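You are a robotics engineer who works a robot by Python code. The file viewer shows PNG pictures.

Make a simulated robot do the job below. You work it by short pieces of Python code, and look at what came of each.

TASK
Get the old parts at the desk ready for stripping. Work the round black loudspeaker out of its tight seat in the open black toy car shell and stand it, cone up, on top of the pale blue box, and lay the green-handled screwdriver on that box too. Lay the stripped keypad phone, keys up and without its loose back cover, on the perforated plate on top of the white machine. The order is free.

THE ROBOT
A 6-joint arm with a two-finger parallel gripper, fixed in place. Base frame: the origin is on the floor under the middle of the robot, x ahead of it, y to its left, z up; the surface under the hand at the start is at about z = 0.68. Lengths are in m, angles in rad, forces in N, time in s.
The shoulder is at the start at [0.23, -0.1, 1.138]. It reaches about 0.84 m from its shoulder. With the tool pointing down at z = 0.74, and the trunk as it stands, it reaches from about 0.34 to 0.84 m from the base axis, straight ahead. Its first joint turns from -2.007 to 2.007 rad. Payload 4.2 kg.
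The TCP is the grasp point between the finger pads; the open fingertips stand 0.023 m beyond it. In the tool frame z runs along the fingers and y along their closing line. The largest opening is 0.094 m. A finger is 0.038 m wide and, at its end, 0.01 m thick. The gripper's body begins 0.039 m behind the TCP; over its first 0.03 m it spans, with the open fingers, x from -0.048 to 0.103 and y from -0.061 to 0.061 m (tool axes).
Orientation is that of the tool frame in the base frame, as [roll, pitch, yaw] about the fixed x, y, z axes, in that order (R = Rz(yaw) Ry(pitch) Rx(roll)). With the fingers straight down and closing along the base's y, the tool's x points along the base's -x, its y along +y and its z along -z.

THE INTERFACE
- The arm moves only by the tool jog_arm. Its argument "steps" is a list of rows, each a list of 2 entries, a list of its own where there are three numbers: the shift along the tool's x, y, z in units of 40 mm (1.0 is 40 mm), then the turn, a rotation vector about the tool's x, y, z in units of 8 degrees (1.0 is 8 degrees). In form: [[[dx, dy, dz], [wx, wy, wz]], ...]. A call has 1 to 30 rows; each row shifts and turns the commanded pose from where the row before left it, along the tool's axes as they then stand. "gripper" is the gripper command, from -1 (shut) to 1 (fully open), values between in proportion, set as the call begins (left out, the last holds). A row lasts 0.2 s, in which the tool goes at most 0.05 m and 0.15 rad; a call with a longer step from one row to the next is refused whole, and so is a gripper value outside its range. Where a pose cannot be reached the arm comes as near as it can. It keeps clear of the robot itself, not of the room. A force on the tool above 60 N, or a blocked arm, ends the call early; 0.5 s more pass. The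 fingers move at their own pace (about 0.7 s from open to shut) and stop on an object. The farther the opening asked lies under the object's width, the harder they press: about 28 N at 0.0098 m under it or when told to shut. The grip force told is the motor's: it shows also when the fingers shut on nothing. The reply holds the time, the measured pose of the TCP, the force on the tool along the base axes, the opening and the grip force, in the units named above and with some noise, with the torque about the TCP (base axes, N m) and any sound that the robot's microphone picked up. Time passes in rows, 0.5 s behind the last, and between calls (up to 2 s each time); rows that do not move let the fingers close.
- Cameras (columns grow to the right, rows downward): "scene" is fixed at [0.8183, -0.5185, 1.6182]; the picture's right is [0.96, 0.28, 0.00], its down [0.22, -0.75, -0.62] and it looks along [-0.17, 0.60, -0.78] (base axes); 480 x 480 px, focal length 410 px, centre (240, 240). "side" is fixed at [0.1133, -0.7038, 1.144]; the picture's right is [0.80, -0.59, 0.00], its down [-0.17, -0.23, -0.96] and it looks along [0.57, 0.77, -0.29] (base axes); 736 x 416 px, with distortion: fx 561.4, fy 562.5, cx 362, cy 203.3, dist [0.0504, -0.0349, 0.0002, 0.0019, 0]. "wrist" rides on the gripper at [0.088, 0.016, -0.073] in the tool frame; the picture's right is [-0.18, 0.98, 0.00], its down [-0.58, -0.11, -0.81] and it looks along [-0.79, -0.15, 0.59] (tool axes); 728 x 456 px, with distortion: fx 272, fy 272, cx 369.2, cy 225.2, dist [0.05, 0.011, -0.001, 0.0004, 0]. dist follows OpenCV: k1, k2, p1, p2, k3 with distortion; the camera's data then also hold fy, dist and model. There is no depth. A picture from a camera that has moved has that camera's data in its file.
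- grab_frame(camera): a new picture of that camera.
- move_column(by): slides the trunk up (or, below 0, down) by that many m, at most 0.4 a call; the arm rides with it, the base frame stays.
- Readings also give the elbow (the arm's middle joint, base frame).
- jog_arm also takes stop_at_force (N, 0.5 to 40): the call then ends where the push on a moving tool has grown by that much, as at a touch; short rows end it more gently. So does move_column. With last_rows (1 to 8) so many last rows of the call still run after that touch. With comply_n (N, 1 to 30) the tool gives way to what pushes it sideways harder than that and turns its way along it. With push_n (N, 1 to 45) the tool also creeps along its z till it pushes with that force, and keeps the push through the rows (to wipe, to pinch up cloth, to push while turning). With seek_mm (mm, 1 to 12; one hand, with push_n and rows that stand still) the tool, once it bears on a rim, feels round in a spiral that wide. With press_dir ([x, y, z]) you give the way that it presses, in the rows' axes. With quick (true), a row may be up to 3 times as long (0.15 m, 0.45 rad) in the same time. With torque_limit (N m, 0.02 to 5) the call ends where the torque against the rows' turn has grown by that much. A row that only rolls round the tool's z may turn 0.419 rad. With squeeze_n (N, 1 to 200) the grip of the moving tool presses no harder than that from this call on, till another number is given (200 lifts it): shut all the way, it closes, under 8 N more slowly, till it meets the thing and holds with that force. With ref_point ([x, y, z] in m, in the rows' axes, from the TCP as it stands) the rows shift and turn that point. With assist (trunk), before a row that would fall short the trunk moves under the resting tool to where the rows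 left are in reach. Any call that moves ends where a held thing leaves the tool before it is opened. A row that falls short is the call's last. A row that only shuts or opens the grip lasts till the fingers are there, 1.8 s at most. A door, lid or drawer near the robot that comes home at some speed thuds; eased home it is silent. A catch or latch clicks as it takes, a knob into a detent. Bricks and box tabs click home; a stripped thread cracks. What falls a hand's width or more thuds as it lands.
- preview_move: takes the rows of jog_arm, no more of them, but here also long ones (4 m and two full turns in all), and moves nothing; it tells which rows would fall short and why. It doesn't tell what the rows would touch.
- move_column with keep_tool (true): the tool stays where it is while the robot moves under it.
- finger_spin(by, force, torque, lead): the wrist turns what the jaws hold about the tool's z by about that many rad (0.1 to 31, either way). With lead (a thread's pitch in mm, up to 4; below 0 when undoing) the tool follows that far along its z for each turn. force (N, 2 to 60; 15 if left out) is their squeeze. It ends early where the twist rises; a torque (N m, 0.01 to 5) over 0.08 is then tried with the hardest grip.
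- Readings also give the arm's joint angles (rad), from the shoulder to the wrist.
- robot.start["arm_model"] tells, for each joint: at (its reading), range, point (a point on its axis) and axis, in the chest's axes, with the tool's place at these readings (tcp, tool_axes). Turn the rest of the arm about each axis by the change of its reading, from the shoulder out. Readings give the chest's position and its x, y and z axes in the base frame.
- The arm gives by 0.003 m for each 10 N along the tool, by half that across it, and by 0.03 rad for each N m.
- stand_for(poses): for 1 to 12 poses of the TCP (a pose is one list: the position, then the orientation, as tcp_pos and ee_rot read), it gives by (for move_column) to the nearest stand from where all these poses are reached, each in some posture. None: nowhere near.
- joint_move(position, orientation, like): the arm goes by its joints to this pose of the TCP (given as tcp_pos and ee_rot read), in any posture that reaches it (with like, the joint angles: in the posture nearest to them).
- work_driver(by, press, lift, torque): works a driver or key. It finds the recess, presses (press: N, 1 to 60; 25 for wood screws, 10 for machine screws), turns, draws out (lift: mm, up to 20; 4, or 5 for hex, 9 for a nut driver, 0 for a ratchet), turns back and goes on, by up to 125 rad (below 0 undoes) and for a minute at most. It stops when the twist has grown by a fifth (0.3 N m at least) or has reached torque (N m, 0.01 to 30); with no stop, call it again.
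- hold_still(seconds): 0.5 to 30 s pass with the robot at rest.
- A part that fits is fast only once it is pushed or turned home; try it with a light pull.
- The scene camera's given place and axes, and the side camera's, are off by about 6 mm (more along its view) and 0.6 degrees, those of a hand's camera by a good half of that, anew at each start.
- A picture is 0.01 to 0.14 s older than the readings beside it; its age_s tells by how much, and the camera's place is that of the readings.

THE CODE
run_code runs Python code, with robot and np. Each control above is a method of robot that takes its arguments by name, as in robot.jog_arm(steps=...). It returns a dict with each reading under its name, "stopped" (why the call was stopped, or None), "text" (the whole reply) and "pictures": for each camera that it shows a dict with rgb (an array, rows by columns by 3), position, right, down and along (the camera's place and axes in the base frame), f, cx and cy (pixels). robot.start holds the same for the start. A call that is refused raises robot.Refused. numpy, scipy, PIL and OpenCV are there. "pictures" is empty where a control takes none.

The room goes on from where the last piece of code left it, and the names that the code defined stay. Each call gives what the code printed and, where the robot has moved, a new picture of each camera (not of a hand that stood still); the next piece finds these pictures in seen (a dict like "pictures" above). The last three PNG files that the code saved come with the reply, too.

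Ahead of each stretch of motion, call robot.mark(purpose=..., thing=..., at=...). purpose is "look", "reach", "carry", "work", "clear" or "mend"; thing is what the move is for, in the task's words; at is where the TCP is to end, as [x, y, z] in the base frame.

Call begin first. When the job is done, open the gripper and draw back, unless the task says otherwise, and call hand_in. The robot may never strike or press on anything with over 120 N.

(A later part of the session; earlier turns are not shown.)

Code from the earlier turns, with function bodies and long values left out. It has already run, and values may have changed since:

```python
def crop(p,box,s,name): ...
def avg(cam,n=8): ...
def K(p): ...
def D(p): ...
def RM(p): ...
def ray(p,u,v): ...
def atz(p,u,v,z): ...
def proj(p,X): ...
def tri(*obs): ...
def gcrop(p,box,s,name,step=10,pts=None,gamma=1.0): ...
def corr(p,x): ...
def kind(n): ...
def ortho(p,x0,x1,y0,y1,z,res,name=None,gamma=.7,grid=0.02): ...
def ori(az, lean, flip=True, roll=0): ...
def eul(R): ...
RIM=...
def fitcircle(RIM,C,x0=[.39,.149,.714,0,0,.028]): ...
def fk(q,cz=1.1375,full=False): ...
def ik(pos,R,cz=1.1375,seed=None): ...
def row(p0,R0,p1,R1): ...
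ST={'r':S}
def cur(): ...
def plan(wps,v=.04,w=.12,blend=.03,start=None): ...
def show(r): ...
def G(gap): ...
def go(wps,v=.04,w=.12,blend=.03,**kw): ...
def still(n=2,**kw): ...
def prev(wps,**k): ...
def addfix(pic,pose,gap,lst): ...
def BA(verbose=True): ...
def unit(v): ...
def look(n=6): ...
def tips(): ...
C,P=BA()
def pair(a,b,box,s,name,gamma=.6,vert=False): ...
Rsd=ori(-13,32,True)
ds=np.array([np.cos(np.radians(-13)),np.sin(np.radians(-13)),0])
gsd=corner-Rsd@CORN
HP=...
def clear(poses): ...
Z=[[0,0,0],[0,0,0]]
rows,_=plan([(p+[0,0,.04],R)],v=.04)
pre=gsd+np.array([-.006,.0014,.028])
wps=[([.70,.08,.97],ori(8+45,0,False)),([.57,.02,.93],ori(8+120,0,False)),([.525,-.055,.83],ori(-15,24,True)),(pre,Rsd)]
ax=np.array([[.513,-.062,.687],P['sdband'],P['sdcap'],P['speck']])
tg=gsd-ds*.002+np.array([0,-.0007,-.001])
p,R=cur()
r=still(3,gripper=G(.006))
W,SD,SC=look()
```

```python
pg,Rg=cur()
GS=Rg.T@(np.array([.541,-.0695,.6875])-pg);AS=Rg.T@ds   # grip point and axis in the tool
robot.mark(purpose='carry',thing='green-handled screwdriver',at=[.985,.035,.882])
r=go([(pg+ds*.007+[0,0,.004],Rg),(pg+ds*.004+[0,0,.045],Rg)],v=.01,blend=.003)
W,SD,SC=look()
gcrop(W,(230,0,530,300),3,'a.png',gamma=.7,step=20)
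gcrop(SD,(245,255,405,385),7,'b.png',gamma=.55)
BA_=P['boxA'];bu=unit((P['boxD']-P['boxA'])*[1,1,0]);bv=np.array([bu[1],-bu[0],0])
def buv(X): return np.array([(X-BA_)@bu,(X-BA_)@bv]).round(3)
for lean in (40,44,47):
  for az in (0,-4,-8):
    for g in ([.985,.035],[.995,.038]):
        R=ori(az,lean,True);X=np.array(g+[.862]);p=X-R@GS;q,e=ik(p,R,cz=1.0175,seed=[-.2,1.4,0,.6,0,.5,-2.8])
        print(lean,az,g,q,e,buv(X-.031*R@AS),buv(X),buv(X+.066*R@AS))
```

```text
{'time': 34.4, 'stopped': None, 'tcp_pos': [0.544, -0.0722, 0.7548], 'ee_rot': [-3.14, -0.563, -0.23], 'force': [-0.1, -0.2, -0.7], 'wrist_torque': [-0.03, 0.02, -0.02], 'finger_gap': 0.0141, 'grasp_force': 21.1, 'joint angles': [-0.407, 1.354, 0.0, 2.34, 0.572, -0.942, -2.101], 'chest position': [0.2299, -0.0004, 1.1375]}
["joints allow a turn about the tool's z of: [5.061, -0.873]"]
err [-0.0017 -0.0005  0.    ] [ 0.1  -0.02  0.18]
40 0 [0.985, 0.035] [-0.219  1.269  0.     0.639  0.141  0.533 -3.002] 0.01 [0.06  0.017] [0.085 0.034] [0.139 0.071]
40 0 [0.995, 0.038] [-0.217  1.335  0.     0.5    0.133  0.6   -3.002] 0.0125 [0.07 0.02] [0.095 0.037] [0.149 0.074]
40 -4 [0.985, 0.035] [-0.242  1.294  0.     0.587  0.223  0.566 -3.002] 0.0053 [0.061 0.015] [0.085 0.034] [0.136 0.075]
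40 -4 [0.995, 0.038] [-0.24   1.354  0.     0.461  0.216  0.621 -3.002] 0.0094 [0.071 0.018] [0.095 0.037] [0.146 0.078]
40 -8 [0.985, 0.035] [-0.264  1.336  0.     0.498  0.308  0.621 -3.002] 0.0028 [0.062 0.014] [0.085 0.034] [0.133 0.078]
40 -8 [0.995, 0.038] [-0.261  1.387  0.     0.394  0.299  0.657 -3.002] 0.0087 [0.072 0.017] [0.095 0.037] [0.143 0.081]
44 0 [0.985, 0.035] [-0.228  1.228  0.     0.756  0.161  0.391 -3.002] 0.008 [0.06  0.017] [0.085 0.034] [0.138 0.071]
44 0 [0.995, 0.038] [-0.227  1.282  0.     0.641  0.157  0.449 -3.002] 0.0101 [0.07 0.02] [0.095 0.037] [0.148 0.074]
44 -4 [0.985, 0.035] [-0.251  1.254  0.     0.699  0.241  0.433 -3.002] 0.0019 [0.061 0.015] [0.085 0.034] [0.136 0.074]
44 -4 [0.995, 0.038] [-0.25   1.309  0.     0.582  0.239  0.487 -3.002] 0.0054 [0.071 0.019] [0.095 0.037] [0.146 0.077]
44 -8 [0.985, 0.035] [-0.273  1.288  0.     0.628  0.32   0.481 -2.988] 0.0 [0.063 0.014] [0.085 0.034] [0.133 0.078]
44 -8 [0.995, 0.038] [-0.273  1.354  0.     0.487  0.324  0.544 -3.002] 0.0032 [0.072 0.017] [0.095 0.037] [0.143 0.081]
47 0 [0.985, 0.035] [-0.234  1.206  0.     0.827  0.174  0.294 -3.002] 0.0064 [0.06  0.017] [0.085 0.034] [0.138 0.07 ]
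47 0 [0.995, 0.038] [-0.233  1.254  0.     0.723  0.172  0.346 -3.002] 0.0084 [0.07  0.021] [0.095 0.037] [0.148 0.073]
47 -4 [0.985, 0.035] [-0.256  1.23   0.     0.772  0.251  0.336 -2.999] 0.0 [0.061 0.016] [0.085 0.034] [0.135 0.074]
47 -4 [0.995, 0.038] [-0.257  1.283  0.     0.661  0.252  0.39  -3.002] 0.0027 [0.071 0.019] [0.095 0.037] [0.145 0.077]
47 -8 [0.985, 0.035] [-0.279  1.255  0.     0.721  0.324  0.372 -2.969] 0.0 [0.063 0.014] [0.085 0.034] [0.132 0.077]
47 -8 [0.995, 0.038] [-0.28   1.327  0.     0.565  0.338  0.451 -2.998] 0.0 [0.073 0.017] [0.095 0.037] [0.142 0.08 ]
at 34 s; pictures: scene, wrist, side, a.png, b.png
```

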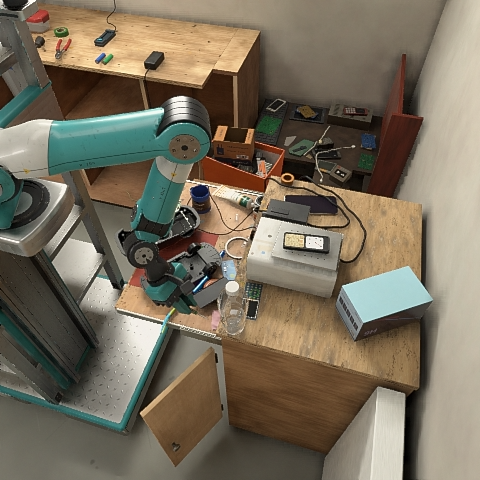

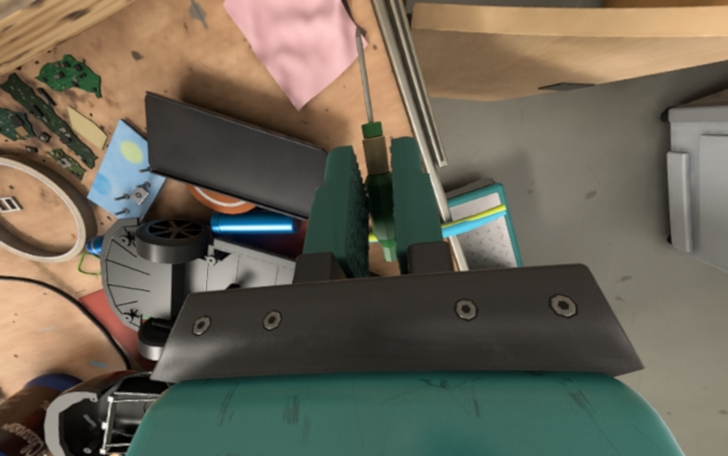

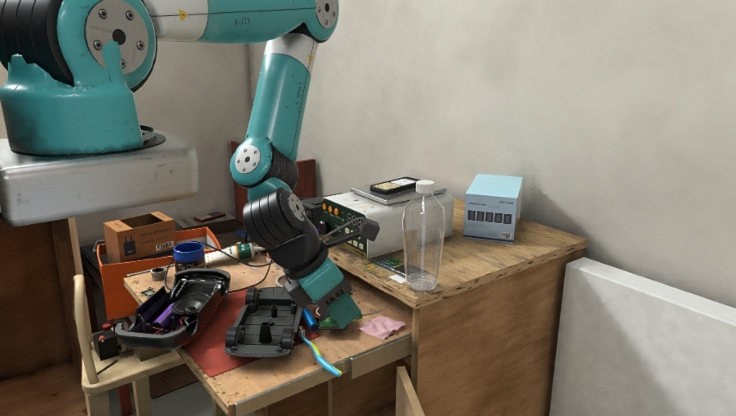

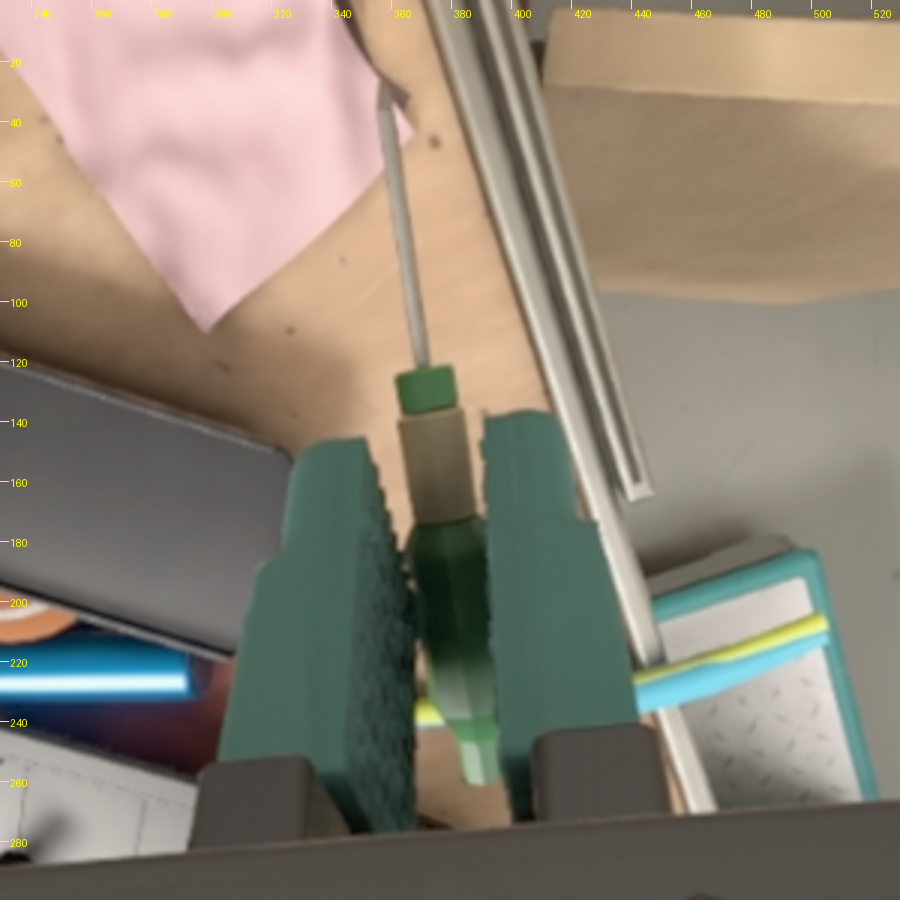

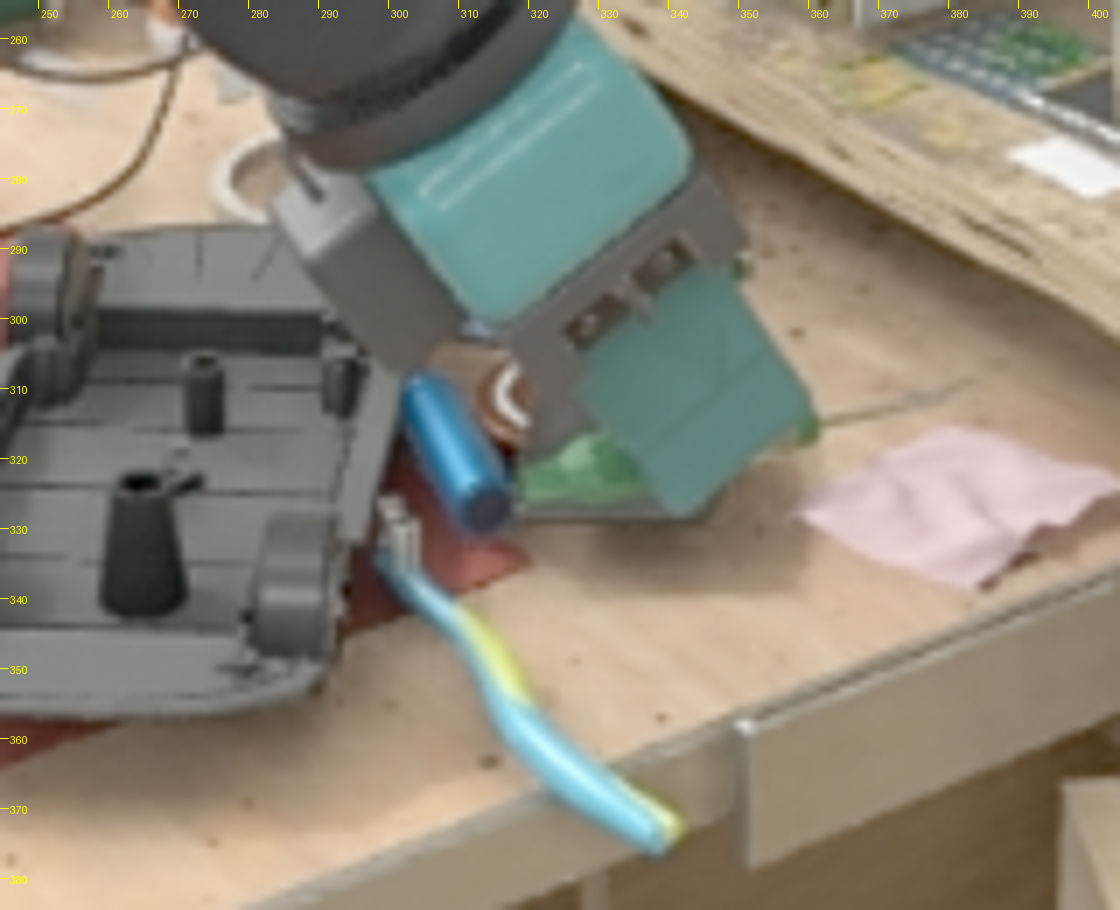

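```python
res=[]
for lean in (40,42,44,46):
  for az in (-6,-3,0,3,6):
    for roll in (3,6,9):
        R=ori(az,lean,True,roll);X=np.array([.991,.036,.862]);p=X-R@GS;q,e=ik(p,R,cz=1.0175,seed=[-.2,1.4,0,.6,0,.5,-2.8]);a=R@AS
        if e==0 and q[6]>-2.97: print(lean,az,roll,q,'pitch',np.degrees(np.arcsin(a[2])).round(1),'yaw',np.degrees(np.arctan2(a[1],a[0])).round(1),'ftilt',np.degrees(np.arcsin(R[2,1])).round(1),buv(X-.031*a),buv(X),buv(X+.066*a))
```

```text
40 -3 6 [-0.241  1.383  0.     0.393  0.24   0.674 -2.961] pitch 7.6 yaw -7.8 ftilt -3.9 [0.068 0.016] [0.091 0.037] [0.139 0.081]
40 -3 9 [-0.24   1.379  0.     0.404  0.238  0.668 -2.907] pitch 7.4 yaw -10.4 ftilt -5.8 [0.069 0.015] [0.091 0.037] [0.137 0.083]
40 0 9 [-0.224  1.351  0.     0.463  0.178  0.634 -2.918] pitch 7.4 yaw -7.4 ftilt -5.8 [0.068 0.016] [0.091 0.037] [0.139 0.08 ]
40 3 9 [-0.208  1.335  0.     0.497  0.123  0.615 -2.935] pitch 7.4 yaw -4.4 ftilt -5.8 [0.067 0.017] [0.091 0.037] [0.141 0.078]
40 6 9 [-0.193  1.326  0.     0.515  0.069  0.604 -2.956] pitch 7.4 yaw -1.4 ftilt -5.8 [0.066 0.019] [0.091 0.037] [0.144 0.075]
42 -6 6 [-0.258  1.355  0.     0.469  0.291  0.598 -2.929] pitch 9.6 yaw -10.8 ftilt -4.0 [0.069 0.015] [0.091 0.037] [0.136 0.083]
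42 -6 9 [-0.257  1.351  0.     0.478  0.29   0.593 -2.875] pitch 9.4 yaw -13.4 ftilt -6.0 [0.07  0.014] [0.091 0.037] [0.134 0.085]
42 -3 6 [-0.242  1.326  0.     0.53   0.232  0.562 -2.94 ] pitch 9.6 yaw -7.8 ftilt -4.0 [0.068 0.016] [0.091 0.037] [0.139 0.081]
42 -3 9 [-0.241  1.323  0.     0.536  0.23   0.559 -2.887] pitch 9.4 yaw -10.4 ftilt -6.0 [0.069 0.015] [0.091 0.037] [0.137 0.083]
42 0 6 [-0.226  1.307  0.     0.569  0.176  0.539 -2.958] pitch 9.6 yaw -4.8 ftilt -4.0 [0.067 0.017] [0.091 0.037] [0.141 0.078]
42 0 9 [-0.225  1.305  0.     0.573  0.175  0.536 -2.906] pitch 9.4 yaw -7.4 ftilt -6.0 [0.068 0.016] [0.091 0.037] [0.139 0.08 ]
42 3 9 [-0.209  1.294  0.     0.597  0.121  0.52  -2.928] pitch 9.4 yaw -4.4 ftilt -6.0 [0.067 0.018] [0.091 0.037] [0.141 0.078]
42 6 9 [-0.194  1.287  0.     0.611  0.068  0.511 -2.952] pitch 9.4 yaw -1.4 ftilt -6.0 [0.066 0.019] [0.091 0.037] [0.143 0.075]
44 -6 3 [-0.262  1.315  0.     0.567  0.289  0.507 -2.963] pitch 11.7 yaw -8.3 ftilt -2.1 [0.068 0.016] [0.091 0.037] [0.138 0.081]
44 -6 6 [-0.26   1.313  0.     0.573  0.287  0.504 -2.91 ] pitch 11.6 yaw -10.9 ftilt -4.2 [0.069 0.015] [0.091 0.037] [0.136 0.083]
44 -6 9 [-0.259  1.31   0.     0.578  0.286  0.501 -2.857] pitch 11.4 yaw -13.4 ftilt -6.2 [0.07  0.014] [0.091 0.037] [0.134 0.085]
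44 -3 6 [-0.244  1.291  0.     0.618  0.231  0.476 -2.927] pitch 11.6 yaw -7.9 ftilt -4.2 [0.068 0.016] [0.091 0.037] [0.138 0.08 ]
44 -3 9 [-0.243  1.289  0.     0.622  0.229  0.473 -2.875] pitch 11.4 yaw -10.4 ftilt -6.2 [0.069 0.015] [0.091 0.037] [0.136 0.083]
44 0 6 [-0.228  1.276  0.     0.65   0.176  0.455 -2.949] pitch 11.6 yaw -4.9 ftilt -4.2 [0.067 0.017] [0.091 0.037] [0.14  0.078]
44 0 9 [-0.227  1.275  0.     0.653  0.175  0.453 -2.897] pitch 11.4 yaw -7.4 ftilt -6.2 [0.068 0.016] [0.091 0.037] [0.139 0.08 ]
44 3 9 [-0.211  1.265  0.     0.674  0.121  0.439 -2.922] pitch 11.4 yaw -4.4 ftilt -6.2 [0.067 0.018] [0.091 0.037] [0.141 0.077]
44 6 9 [-0.194  1.259  0.     0.686  0.069  0.43  -2.948] pitch 11.4 yaw -1.4 ftilt -6.2 [0.066 0.019] [0.091 0.037] [0.143 0.075]
46 -6 3 [-0.264  1.287  0.     0.643  0.289  0.427 -2.949] pitch 13.7 yaw -8.3 ftilt -2.2 [0.068 0.016] [0.091 0.037] [0.138 0.08 ]
46 -6 6 [-0.263  1.285  0.     0.648  0.288  0.425 -2.897] pitch 13.6 yaw -10.9 ftilt -4.3 [0.069 0.015] [0.091 0.037] [0.136 0.082]
46 -6 9 [-0.262  1.283  0.     0.653  0.287  0.422 -2.844] pitch 13.3 yaw -13.5 ftilt -6.5 [0.07  0.014] [0.091 0.037] [0.133 0.085]
46 -3 6 [-0.247  1.266  0.     0.687  0.232  0.399 -2.917] pitch 13.6 yaw -7.9 ftilt -4.3 [0.068 0.016] [0.091 0.037] [0.138 0.08 ]
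46 -3 9 [-0.246  1.265  0.     0.691  0.231  0.396 -2.865] pitch 13.3 yaw -10.5 ftilt -6.5 [0.069 0.015] [0.091 0.037] [0.136 0.082]
46 0 6 [-0.23   1.252  0.     0.715  0.178  0.379 -2.942] pitch 13.6 yaw -4.9 ftilt -4.3 [0.067 0.018] [0.091 0.037] [0.14  0.078]
46 0 9 [-0.229  1.251  0.     0.718  0.177  0.377 -2.89 ] pitch 13.3 yaw -7.5 ftilt -6.5 [0.068 0.017] [0.091 0.037] [0.138 0.08 ]
46 3 6 [-0.213  1.243  0.     0.735  0.124  0.365 -2.969] pitch 13.6 yaw -1.9 ftilt -4.3 [0.066 0.019] [0.091 0.037] [0.142 0.075]
46 3 9 [-0.212  1.242  0.     0.737  0.123  0.363 -2.917] pitch 13.3 yaw -4.5 ftilt -6.5 [0.067 0.018] [0.091 0.037] [0.14  0.077]
46 6 9 [-0.195  1.237  0.     0.748  0.069  0.355 -2.946] pitch 13.3 yaw -1.5 ftilt -6.5 [0.066 0.019] [0.091 0.037] [0.142 0.075]
at 34 s; pictures: none, as the robot has not moved
```

```python
Rb=ori(-2,42,True,6);Xb=np.array([.992,.034,.862]);pb=Xb-Rb@GS
wps=[([.55,-.03,.85],ori(-13,26,True)),([.62,.03,.97],ori(-10,26,True)),([.80,.035,1.02],ori(-7,33,True,3)),(pb+[0,0,.135],Rb)]
rows,ps=plan(wps,v=.04,blend=.04);t=robot.preview_move(steps=rows)['text'];print(len(rows),t);m=clear(ps)
print('tip-bottle',min(np.hypot(np.hypot(*(a+b@(GS+.066*AS))[:2]-[.679,-.102])-.033,max((a+b@(GS+.066*AS))[2]-.931,0)) for a,b in ps))
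if t.startswith('every') and m.min()>.04:
    r=go(wps,v=.04,blend=.04)
    W,SD,SC=look()
    gcrop(W,(200,0,560,300),3,'a.png',gamma=1,step=20,pts=proj(W,np.array([P['boxA'],P['boxB'],P['boxC'],P['boxD'],Xb])))
```

```text
18 every row is in reach
min clearance bottle, machine, desk [0.051 0.046 0.058] [2 4 0]
tip-bottle 0.04128691896618461
{'time': 38.4, 'stopped': None, 'tcp_pos': [0.9883, 0.0317, 1.0194], 'ee_rot': [-3.05, -0.731, -0.178], 'force': [0.0, 0.2, -0.4], 'wrist_torque': [-0.03, -0.01, 0.01], 'finger_gap': 0.0141, 'grasp_force': 21.5, 'joint angles': [-0.236, 1.309, 0.0, 0.517, 0.218, 0.59, -2.957], 'chest position': [0.2298, -0.0003, 1.1376]}
["joints allow a turn about the tool's z of: [5.934, 0.0]"]
err [-0.0008  0.      0.0004] [-0.12 -0.15 -0.23]
at 38 s; pictures: scene, wrist, side, a.png
```

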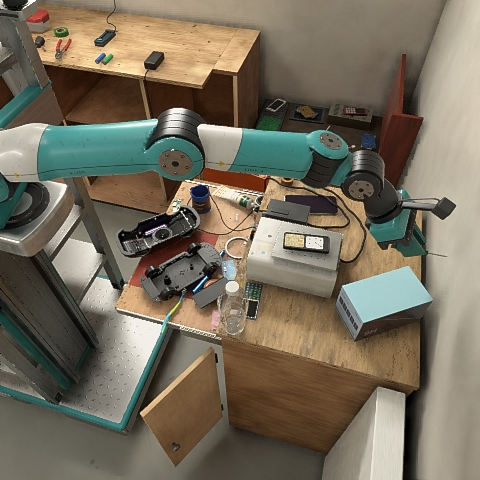

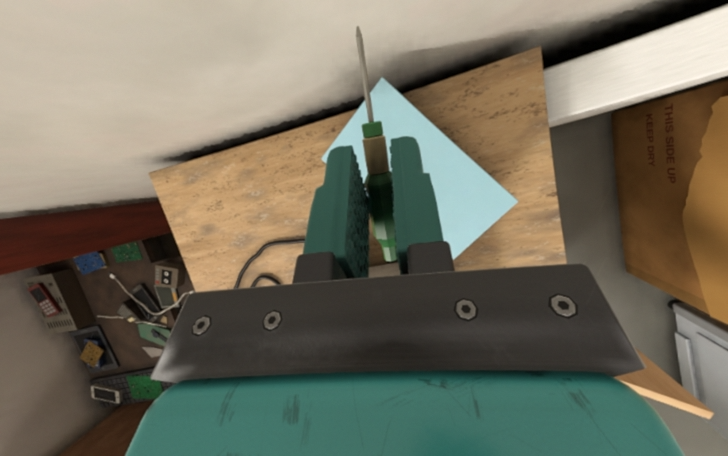

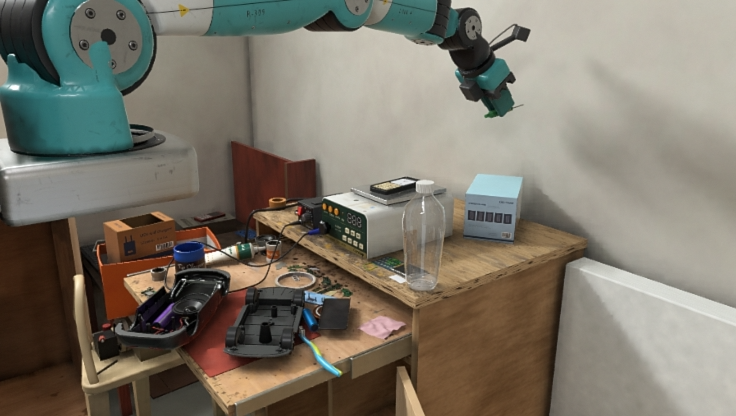

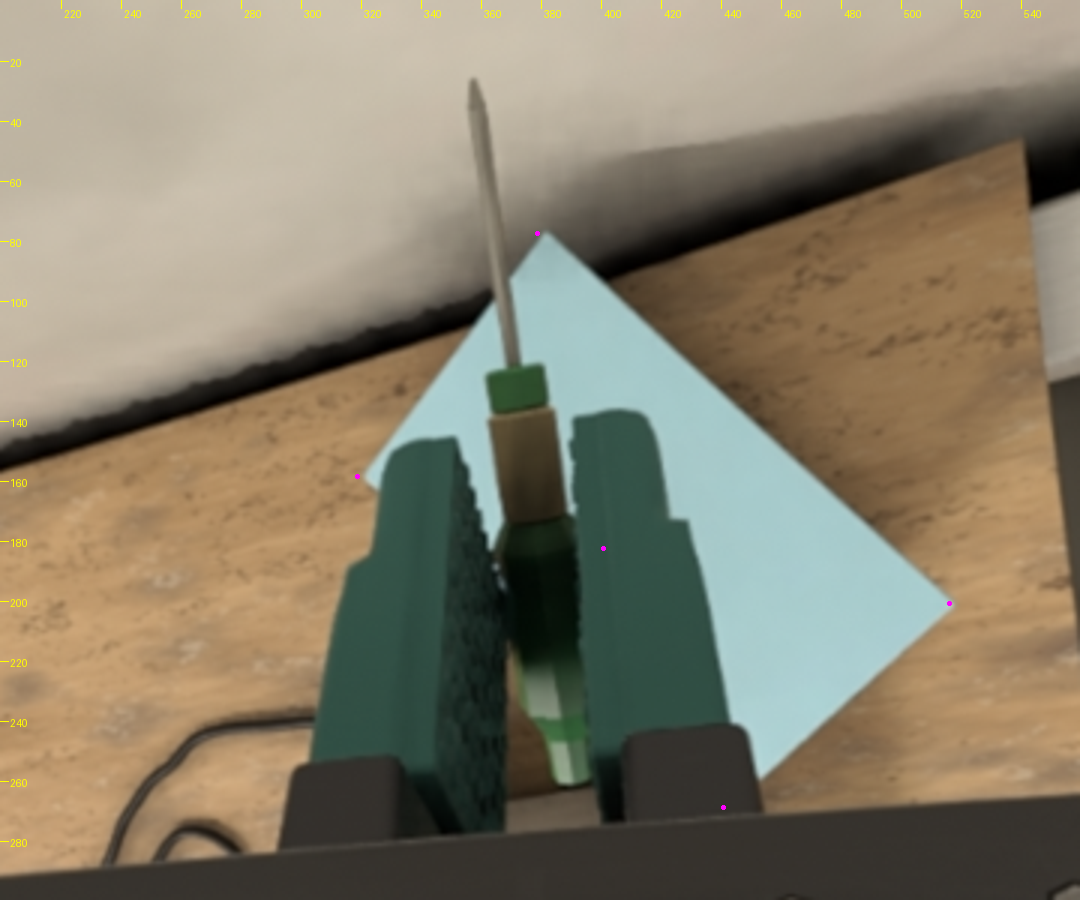

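```python
r=robot.move_column(by=-.125);ST['r']=r;show(r)
p,R=cur();print((p+R@GS).round(4))
r=go([(pb+[0,-.002,-.005],Rb)],v=.002,stop_at_force=2.5)
p,R=cur();print((p+R@GS).round(4),tips()[:,2].min())
W,SD,SC=look()
gcrop(W,(200,0,560,300),3,'a.png',gamma=1,step=20)
gcrop(SD,(450,130,540,205),12,'b.png',gamma=.8)
```

```text
{'time': 40.5, 'stopped': None, 'tcp_pos': [0.9897, 0.0318, 0.8952], 'ee_rot': [-3.05, -0.731, -0.178], 'force': [-0.4, -0.4, 0.0], 'wrist_torque': [0.0, 0.0, -0.03], 'finger_gap': 0.0141, 'grasp_force': 21.3, 'joint angles': [-0.236, 1.312, 0.0, 0.508, 0.22, 0.593, -2.958], 'chest position': [0.2315, -0.0009, 1.0136]}
[0.9927 0.0341 0.8732]
{'time': 42.6, 'stopped': "stopped in row 8: the force on the tool changed by as much as was asked; the commanded pose now lies on the row's line, as far along as the tool got", 'tcp_pos': [0.9884, 0.0303, 0.8845], 'ee_rot': [-3.05, -0.731, -0.178], 'force': [-0.3, -0.1, 0.4], 'wrist_torque': [-0.01, 0.02, 0.0], 'finger_gap': 0.0141, 'grasp_force': 20.8, 'joint angles': [-0.232, 1.312, 0.0, 0.541, 0.213, 0.562, -2.95], 'chest position': [0.2314, -0.0009, 1.0136]}
["joints allow a turn about the tool's z of: [5.934, 0.0]", "stopped in row 8: the force on the tool changed by as much as was asked; the commanded pose now lies on the row's line, as far along as the tool got"]
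err [-0.0007  0.0006  0.0055] [-0.12 -0.15 -0.23]
[0.9914 0.0326 0.8625] 0.8536023989366833
at 43 s; pictures: scene, wrist, side, a.png, b.png
```

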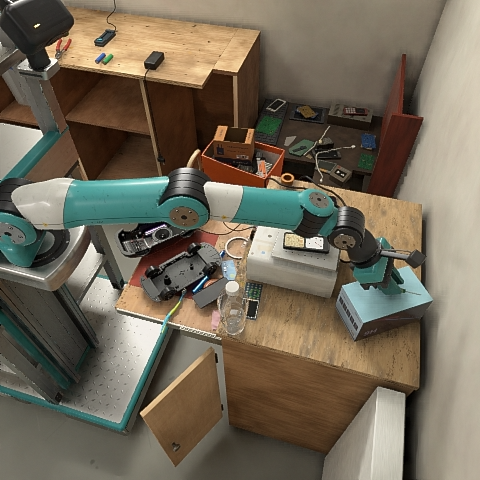

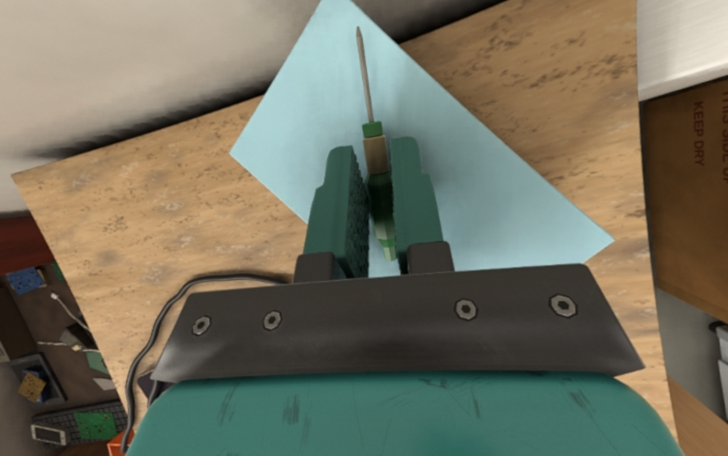

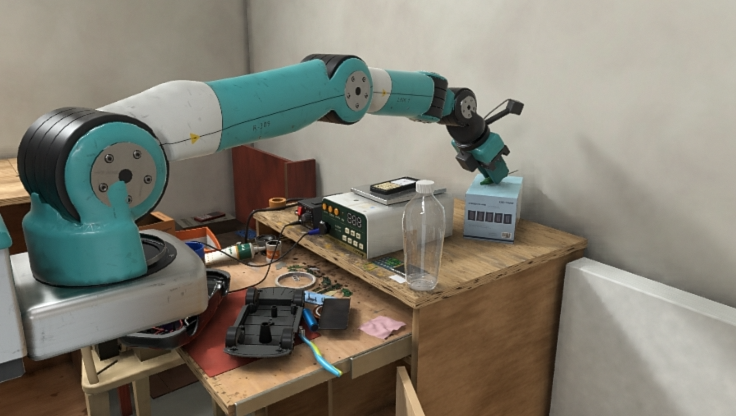

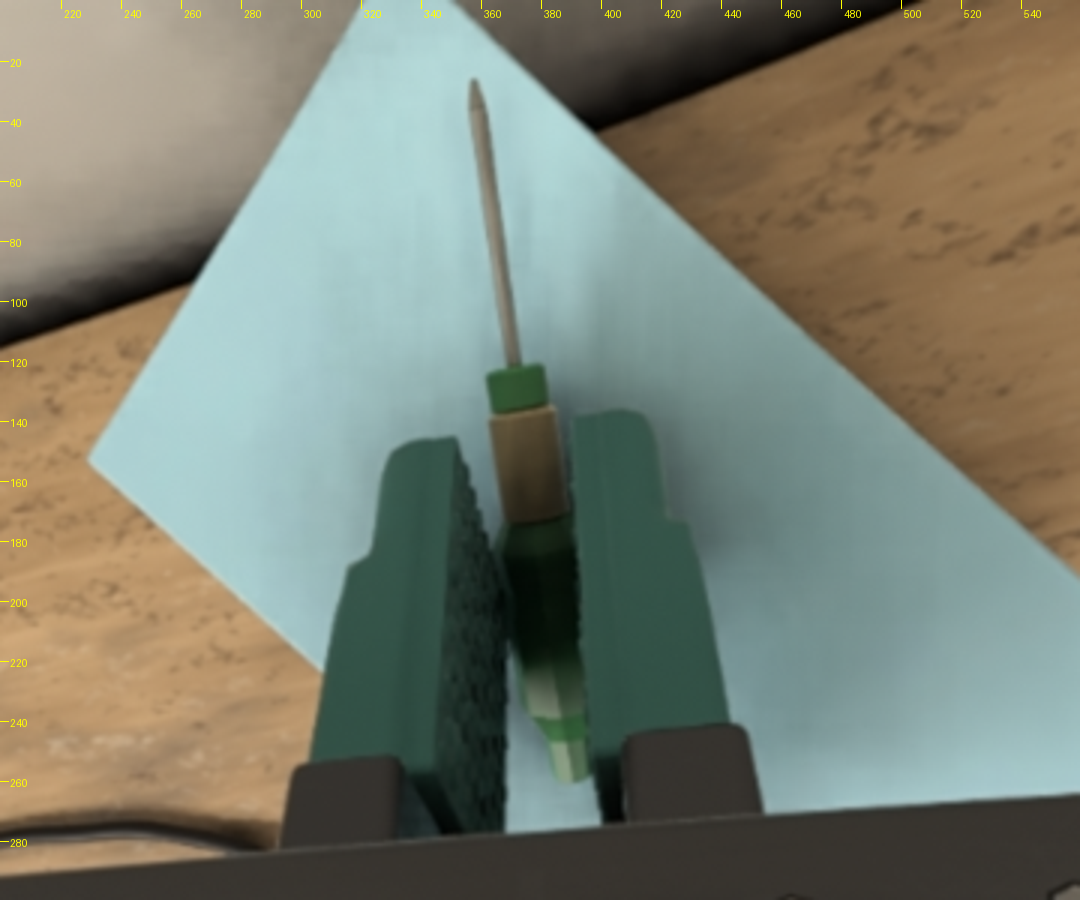

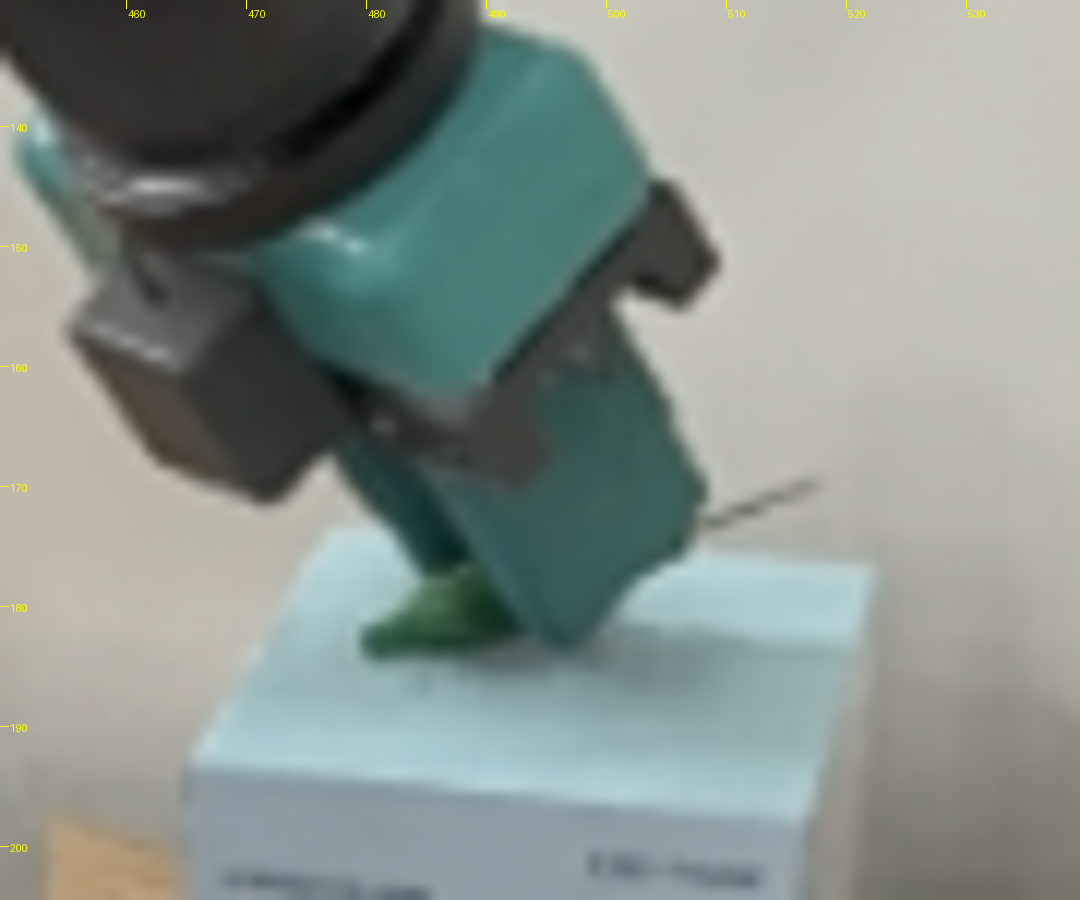

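```python
p,R=cur()
robot.mark(purpose='clear',thing='green-handled screwdriver',at=(p+[-.015,0,.04]).tolist())
rows,_=plan([(p+[-.015,0,.04],R)],v=.02)
r=robot.jog_arm(steps=[Z]*4+rows,gripper=G(.024));ST['r']=r;show(r)
W,SD,SC=look()
gcrop(W,(200,0,560,300),3,'a.png',gamma=1,step=20)
gcrop(SD,(450,130,540,205),12,'b.png',gamma=.8)
ortho(W,.88,1.10,-.08,.12,.858,.00025,'c.png',gamma=1)
sc_,sn_,sr_=fitcircle(RIM,C)
```

```text
{'time': 45.1, 'stopped': None, 'tcp_pos': [0.9737, 0.0294, 0.9244], 'ee_rot': [-3.037, -0.727, -0.183], 'force': [-0.1, -0.1, 0.3], 'wrist_torque': [0.02, 0.03, -0.01], 'finger_gap': 0.0242, 'grasp_force': 0.0, 'joint angles': [-0.234, 1.159, 0.0, 0.735, 0.202, 0.525, -2.93], 'chest position': [0.2315, -0.0009, 1.0135]}
["joints allow a turn about the tool's z of: [5.934, 0.0]"]
c [0.392  0.1391 0.7195] n [-0.174 -0.037  0.984] tilt 10.3 az -167.9 r 0.0296 rms 0.43
at 45 s; pictures: scene, wrist, side, a.png, b.png, c.png
```

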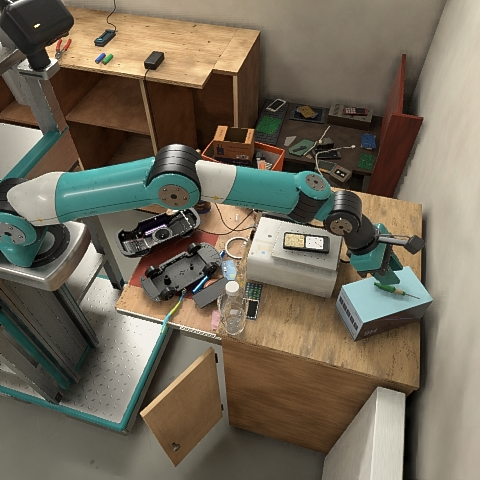

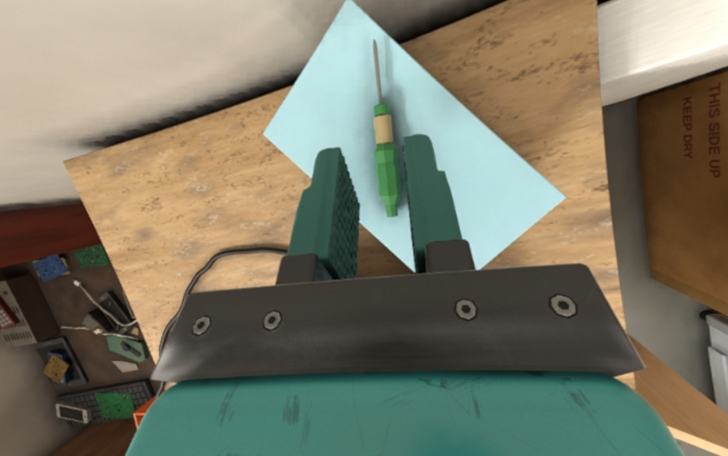

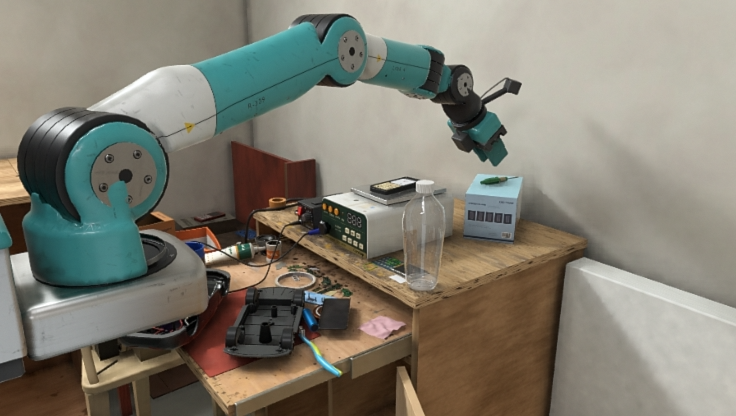

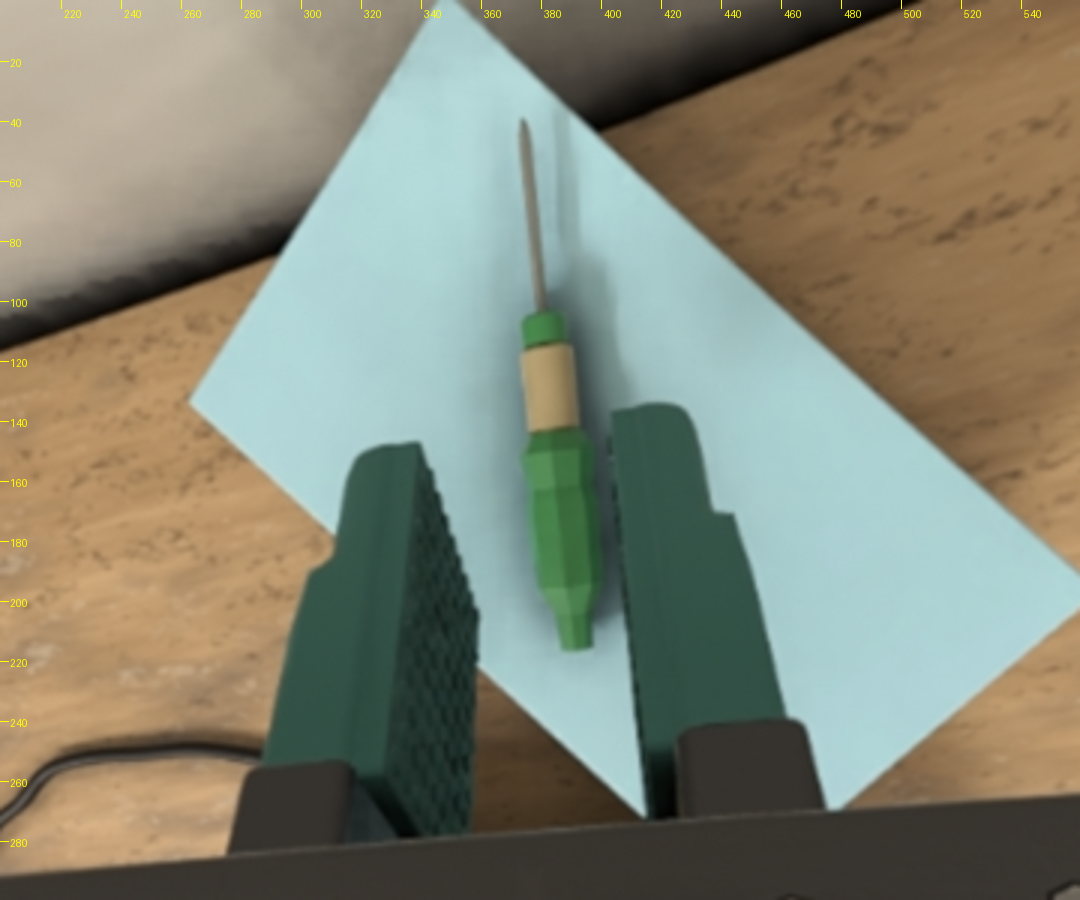

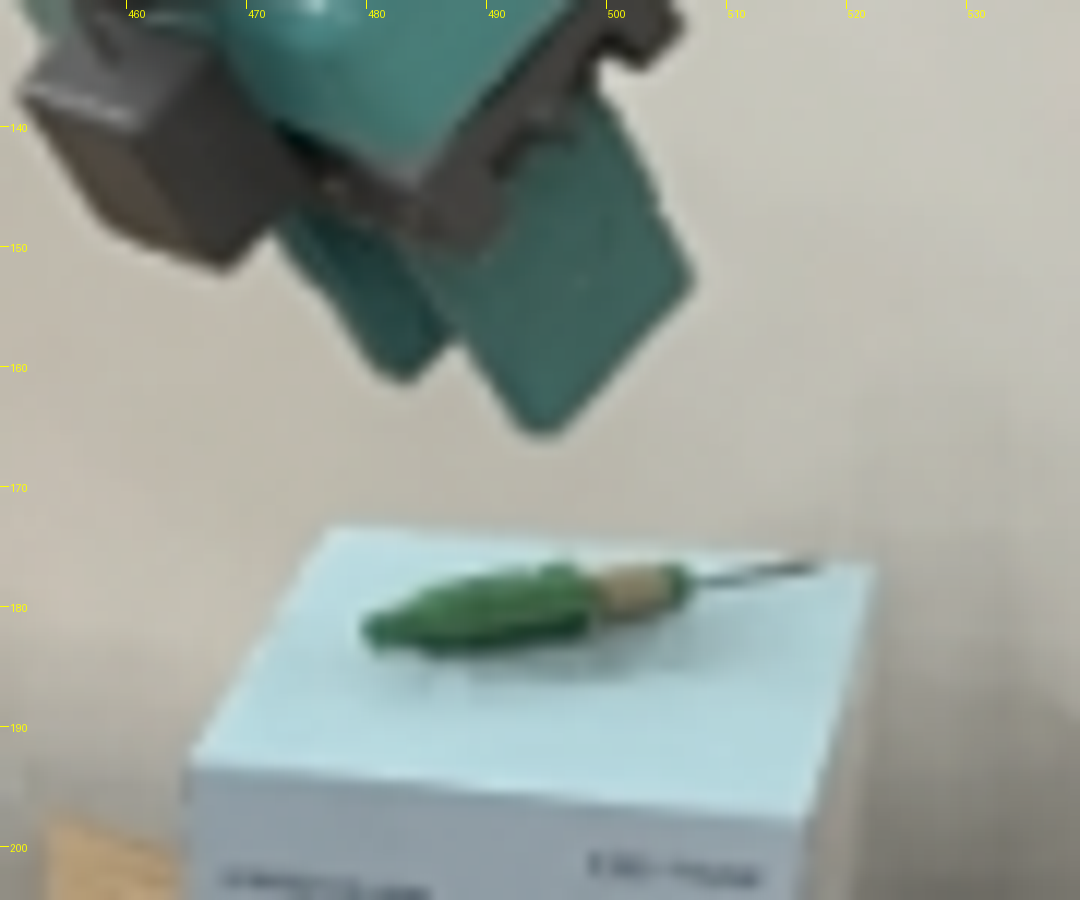

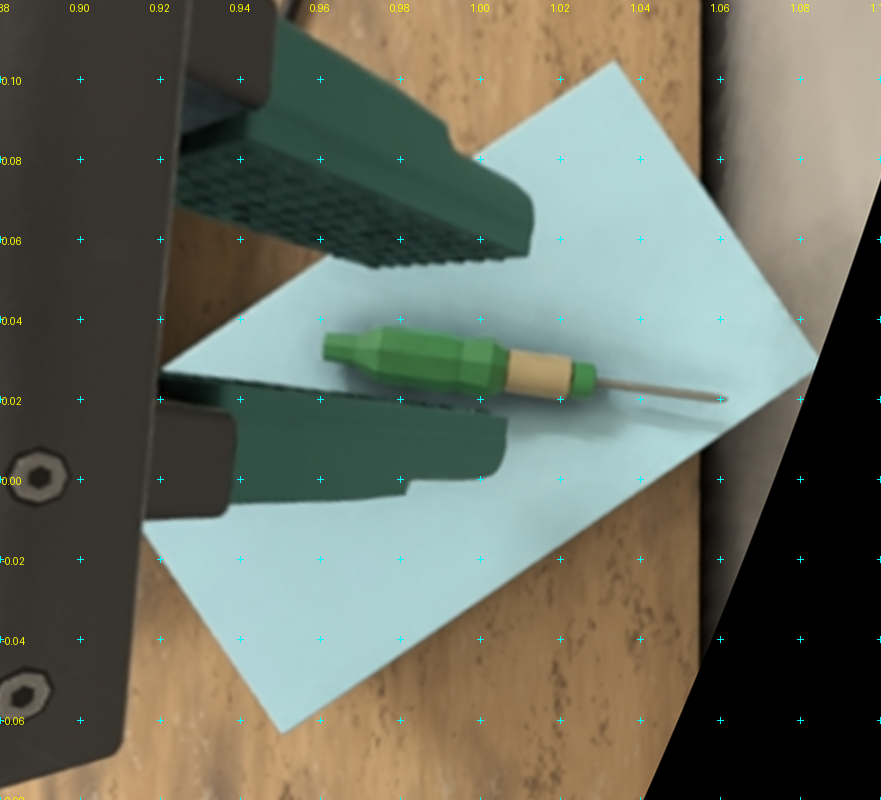

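```python
def spk_R(n,az,lean):
    a=np.radians(az);h=np.array([np.cos(a),np.sin(a),0]);h=unit(h-n*(h@n));l=np.radians(lean)
    z=h*np.sin(l)-n*np.cos(l);x=h*np.cos(l)+n*np.sin(l);return np.c_[x,np.cross(z,x),z]
Rs=spk_R(sn_,-44,26);CP=np.array([-.004,0,.014]);gs=sc_-Rs@CP
pre=gs+np.array([0,0,.075])
wps=[([.88,.04,.975],ori(-12,32,True,6)),([.60,.10,.955],ori(-30,25,True)),([.43,.135,.865],Rs),(pre,Rs)]
rows,ps=plan(wps,v=.045,blend=.04);t=robot.preview_move(steps=rows+[row(pre,Rs,gs,Rs)])['text'];print(len(rows),t);m=clear(ps)
q=np.array(r['joint angles'])
for a,b in ps+[(gs,Rs)]: q,e=ik(a,b,cz=1.0135,seed=q);print(a.round(3),q,e)
if t.startswith('every') and m.min()>.04:
    robot.mark(purpose='reach',thing='round black loudspeaker',at=gs.tolist())
    r=go(wps,v=.045,blend=.04,gripper=G(.072))
    wr5=avg('wrist',8);W,SD,SC=look()
    def circ(c,n,rr,N=24):
        e1=unit(np.cross(n,[0,1,0]));e2=np.cross(n,e1);t=np.linspace(0,2*np.pi,N,endpoint=False)[:,None];return c+rr*(np.cos(t)*e1+np.sin(t)*e2)
    gcrop(W,(180,20,580,290),4,'a.png',gamma=.55,step=20,pts=proj(W,circ(sc_,sn_,sr_)))
```

```text
17 would fall short: row 16, 17, 18 (row 16: the arm would meet the robot's body; short by 0.028 m and 0.0 rad; the last pose is in reach with the trunk moved by 0.05 m; with assist the robot looks for a place from which the rows are in reach)
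min clearance bottle, machine, desk [0.101 0.059 0.138] [7 8 0]
[0.961 0.031 0.931] [-0.244  1.101  0.     0.828  0.218  0.515 -2.907] 0.0
[0.935 0.034 0.945] [-0.269  1.008  0.     0.958  0.257  0.533 -2.863] 0.0
[0.896 0.039 0.964] [-0.306  0.89   0.     1.112  0.311  0.577 -2.8  ] 0.0
[0.855 0.046 0.972] [-0.348  0.785  0.     1.279  0.348  0.575 -2.728] 0.0
[0.813 0.054 0.97 ] [-0.398  0.693  0.     1.456  0.374  0.533 -2.645] 0.0
[0.77  0.064 0.967] [-0.455  0.615  0.     1.613  0.4    0.501 -2.556] 0.0
[0.727 0.073 0.964] [-0.519  0.545  0.     1.75   0.425  0.483 -2.462] 0.0
[0.684 0.082 0.961] [-0.59   0.483  0.     1.871  0.448  0.479 -2.361] 0.0
[0.641 0.091 0.958] [-0.669  0.429  0.     1.979  0.467  0.485 -2.251] 0.0
[0.599 0.1   0.95 ] [-0.759  0.389  0.     2.082  0.484  0.476 -2.116] 0.0
[0.56  0.108 0.934] [-0.865  0.382  0.     2.189  0.508  0.423 -1.933] 0.0
[0.522 0.116 0.913] [-0.986  0.401  0.     2.283  0.537  0.368 -1.721] 0.0
[0.483 0.124 0.893] [-1.119  0.441  0.     2.354  0.562  0.332 -1.495] 0.0
[0.446 0.131 0.871] [-1.254  0.503  0.     2.399  0.574  0.314 -1.271] 0.0
[0.415 0.137 0.843] [-1.362  0.593  0.     2.42   0.561  0.281 -1.09 ] 0.0
[0.397 0.139 0.82 ] [-1.419  0.667  0.     2.423  0.544  0.247 -0.995] 0.0
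[0.388 0.14  0.808] [-1.447  0.706  0.     2.42   0.534  0.23  -0.951] 0.0
[0.388 0.14  0.733] [-1.445  0.96   0.     2.341  0.521  0.078 -0.865] 0.0
at 45 s; pictures: scene, wrist, side
```

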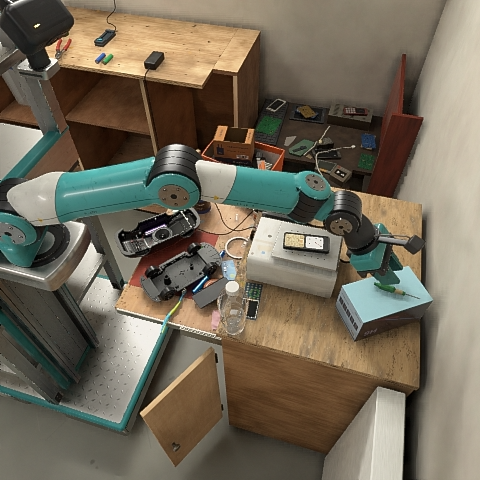

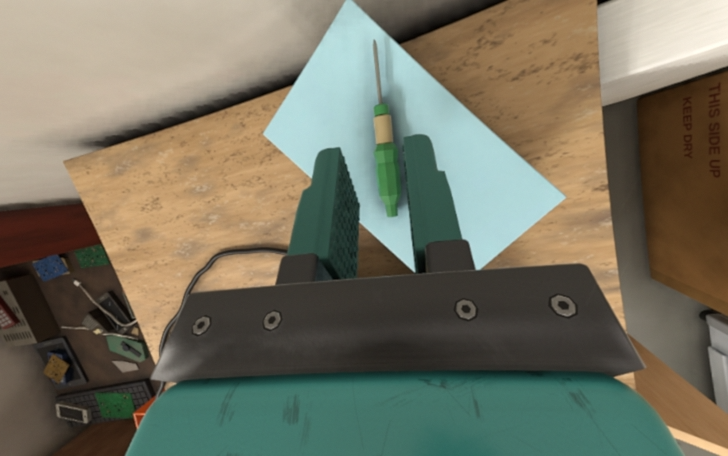

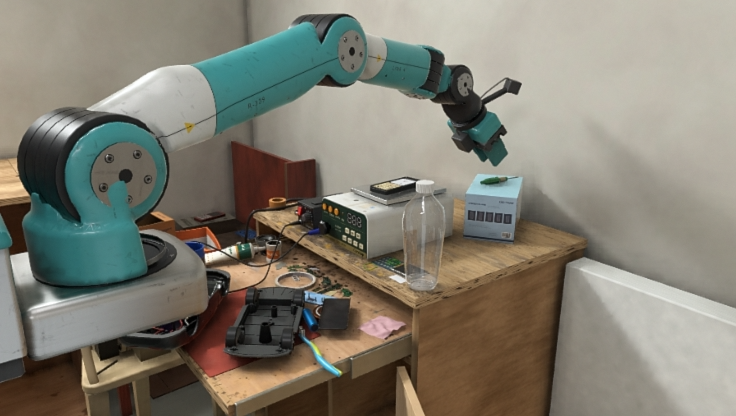

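```python
Rs=spk_R(sn_,-44,-26);CP=np.array([.004,0,.014]);gs=sc_-Rs@CP
Rv=spk_R(sn_,-44,-8);pre=gs+np.array([.012,-.008,.085])
wps=[([.88,.04,.975],ori(-12,32,True,6)),([.60,.10,.955],ori(-30,14,True)),([.45,.125,.885],ori(-42,2,True)),(pre,Rv)]
rows,ps=plan(wps,v=.045,blend=.04);t=robot.preview_move(steps=rows+[row(pre,Rv,gs,Rs)])['text'];print(len(rows),t);m=clear(ps)
q=np.array(r['joint angles'])
for a,b in ps+[(gs,Rs)]: q,e=ik(a,b,cz=1.0135,seed=q);print(a.round(3),q,e)
print(fk(q,1.0135,True)[2].round(3));print((gs+HP@Rs.T)[-6:].round(3))
for lean in (22,24,26,28):
    R=ori(7,lean,False);print(lean,ik(np.array([.958,-.016,.88])-R@CP,R,cz=1.0135,seed=[-.1,1.2,0,.6,0,.7,0]))
```

```text
17 every row is in reach
min clearance bottle, machine, desk [0.1   0.062 0.138] [7 8 0]
[0.961 0.031 0.931] [-0.244  1.102  0.     0.826  0.218  0.515 -2.907] 0.0
[0.936 0.034 0.945] [-0.268  1.011  0.     0.953  0.256  0.532 -2.865] 0.0
[0.898 0.038 0.963] [-0.304  0.896  0.     1.102  0.307  0.578 -2.803] 0.0
[0.859 0.045 0.972] [-0.34   0.796  0.     1.253  0.336  0.599 -2.733] 0.0
[0.817 0.053 0.97 ] [-0.379  0.709  0.     1.412  0.342  0.59  -2.653] 0.0
[0.775 0.062 0.968] [-0.422  0.632  0.     1.555  0.342  0.586 -2.569] 0.0
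[0.734 0.071 0.965] [-0.467  0.562  0.     1.682  0.337  0.59  -2.481] 0.0
[0.692 0.08  0.962] [-0.517  0.498  0.     1.796  0.327  0.6   -2.388] 0.0
[0.65  0.089 0.958] [-0.57   0.44   0.     1.901  0.31   0.614 -2.287] 0.0
[0.609 0.098 0.953] [-0.625  0.389  0.     1.998  0.281  0.624 -2.175] 0.0
[0.569 0.105 0.94 ] [-0.672  0.358  0.     2.095  0.23   0.605 -2.041] 0.0
[0.531 0.112 0.923] [-0.717  0.343  0.     2.191  0.169  0.561 -1.898] 0.0
[0.493 0.118 0.905] [-0.765  0.34   0.     2.281  0.106  0.501 -1.755] 0.0
[0.457 0.123 0.884] [-0.814  0.354  0.     2.37   0.047  0.398 -1.626] 0.0
[0.428 0.127 0.853] [-0.856  0.408  0.     2.471  0.003  0.19  -1.539] 0.0
[0.412 0.128 0.831] [-0.885  0.472  0.     2.535 -0.017  0.01  -1.496] 0.0
[0.403 0.129 0.819] [-0.901  0.511  0.     2.564 -0.025 -0.086 -1.475] 0.0
[0.391 0.137 0.734] [-0.64   0.902  0.     2.493 -0.394 -0.317 -1.872] 0.0
[[ 0.23  -0.1    0.914]
 [ 0.23  -0.1    1.014]
 [ 0.297 -0.051  1.079]
 [ 0.469  0.077  1.202]
 [ 0.45   0.064  0.966]
 [ 0.418  0.076  0.898]
 [ 0.408  0.1    0.833]]
[[0.467 0.06  0.765]
 [0.442 0.035 0.759]
 [0.487 0.039 0.774]
 [0.463 0.013 0.768]
 [0.481 0.039 0.802]
 [0.456 0.014 0.797]]
22 (array([-0.113,  1.4  ,  0.   ,  0.221, -0.008,  1.132, -0.001]), 0.0016)
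24 (array([-0.113,  1.295,  0.   ,  0.45 , -0.006,  0.978, -0.003]), 0.0)
26 (array([-0.113,  1.238,  0.   ,  0.579, -0.006,  0.871, -0.003]), 0.0)
28 (array([-0.113,  1.198,  0.   ,  0.672, -0.006,  0.783, -0.004]), 0.0)
at 45 s; pictures: scene, wrist, side
```

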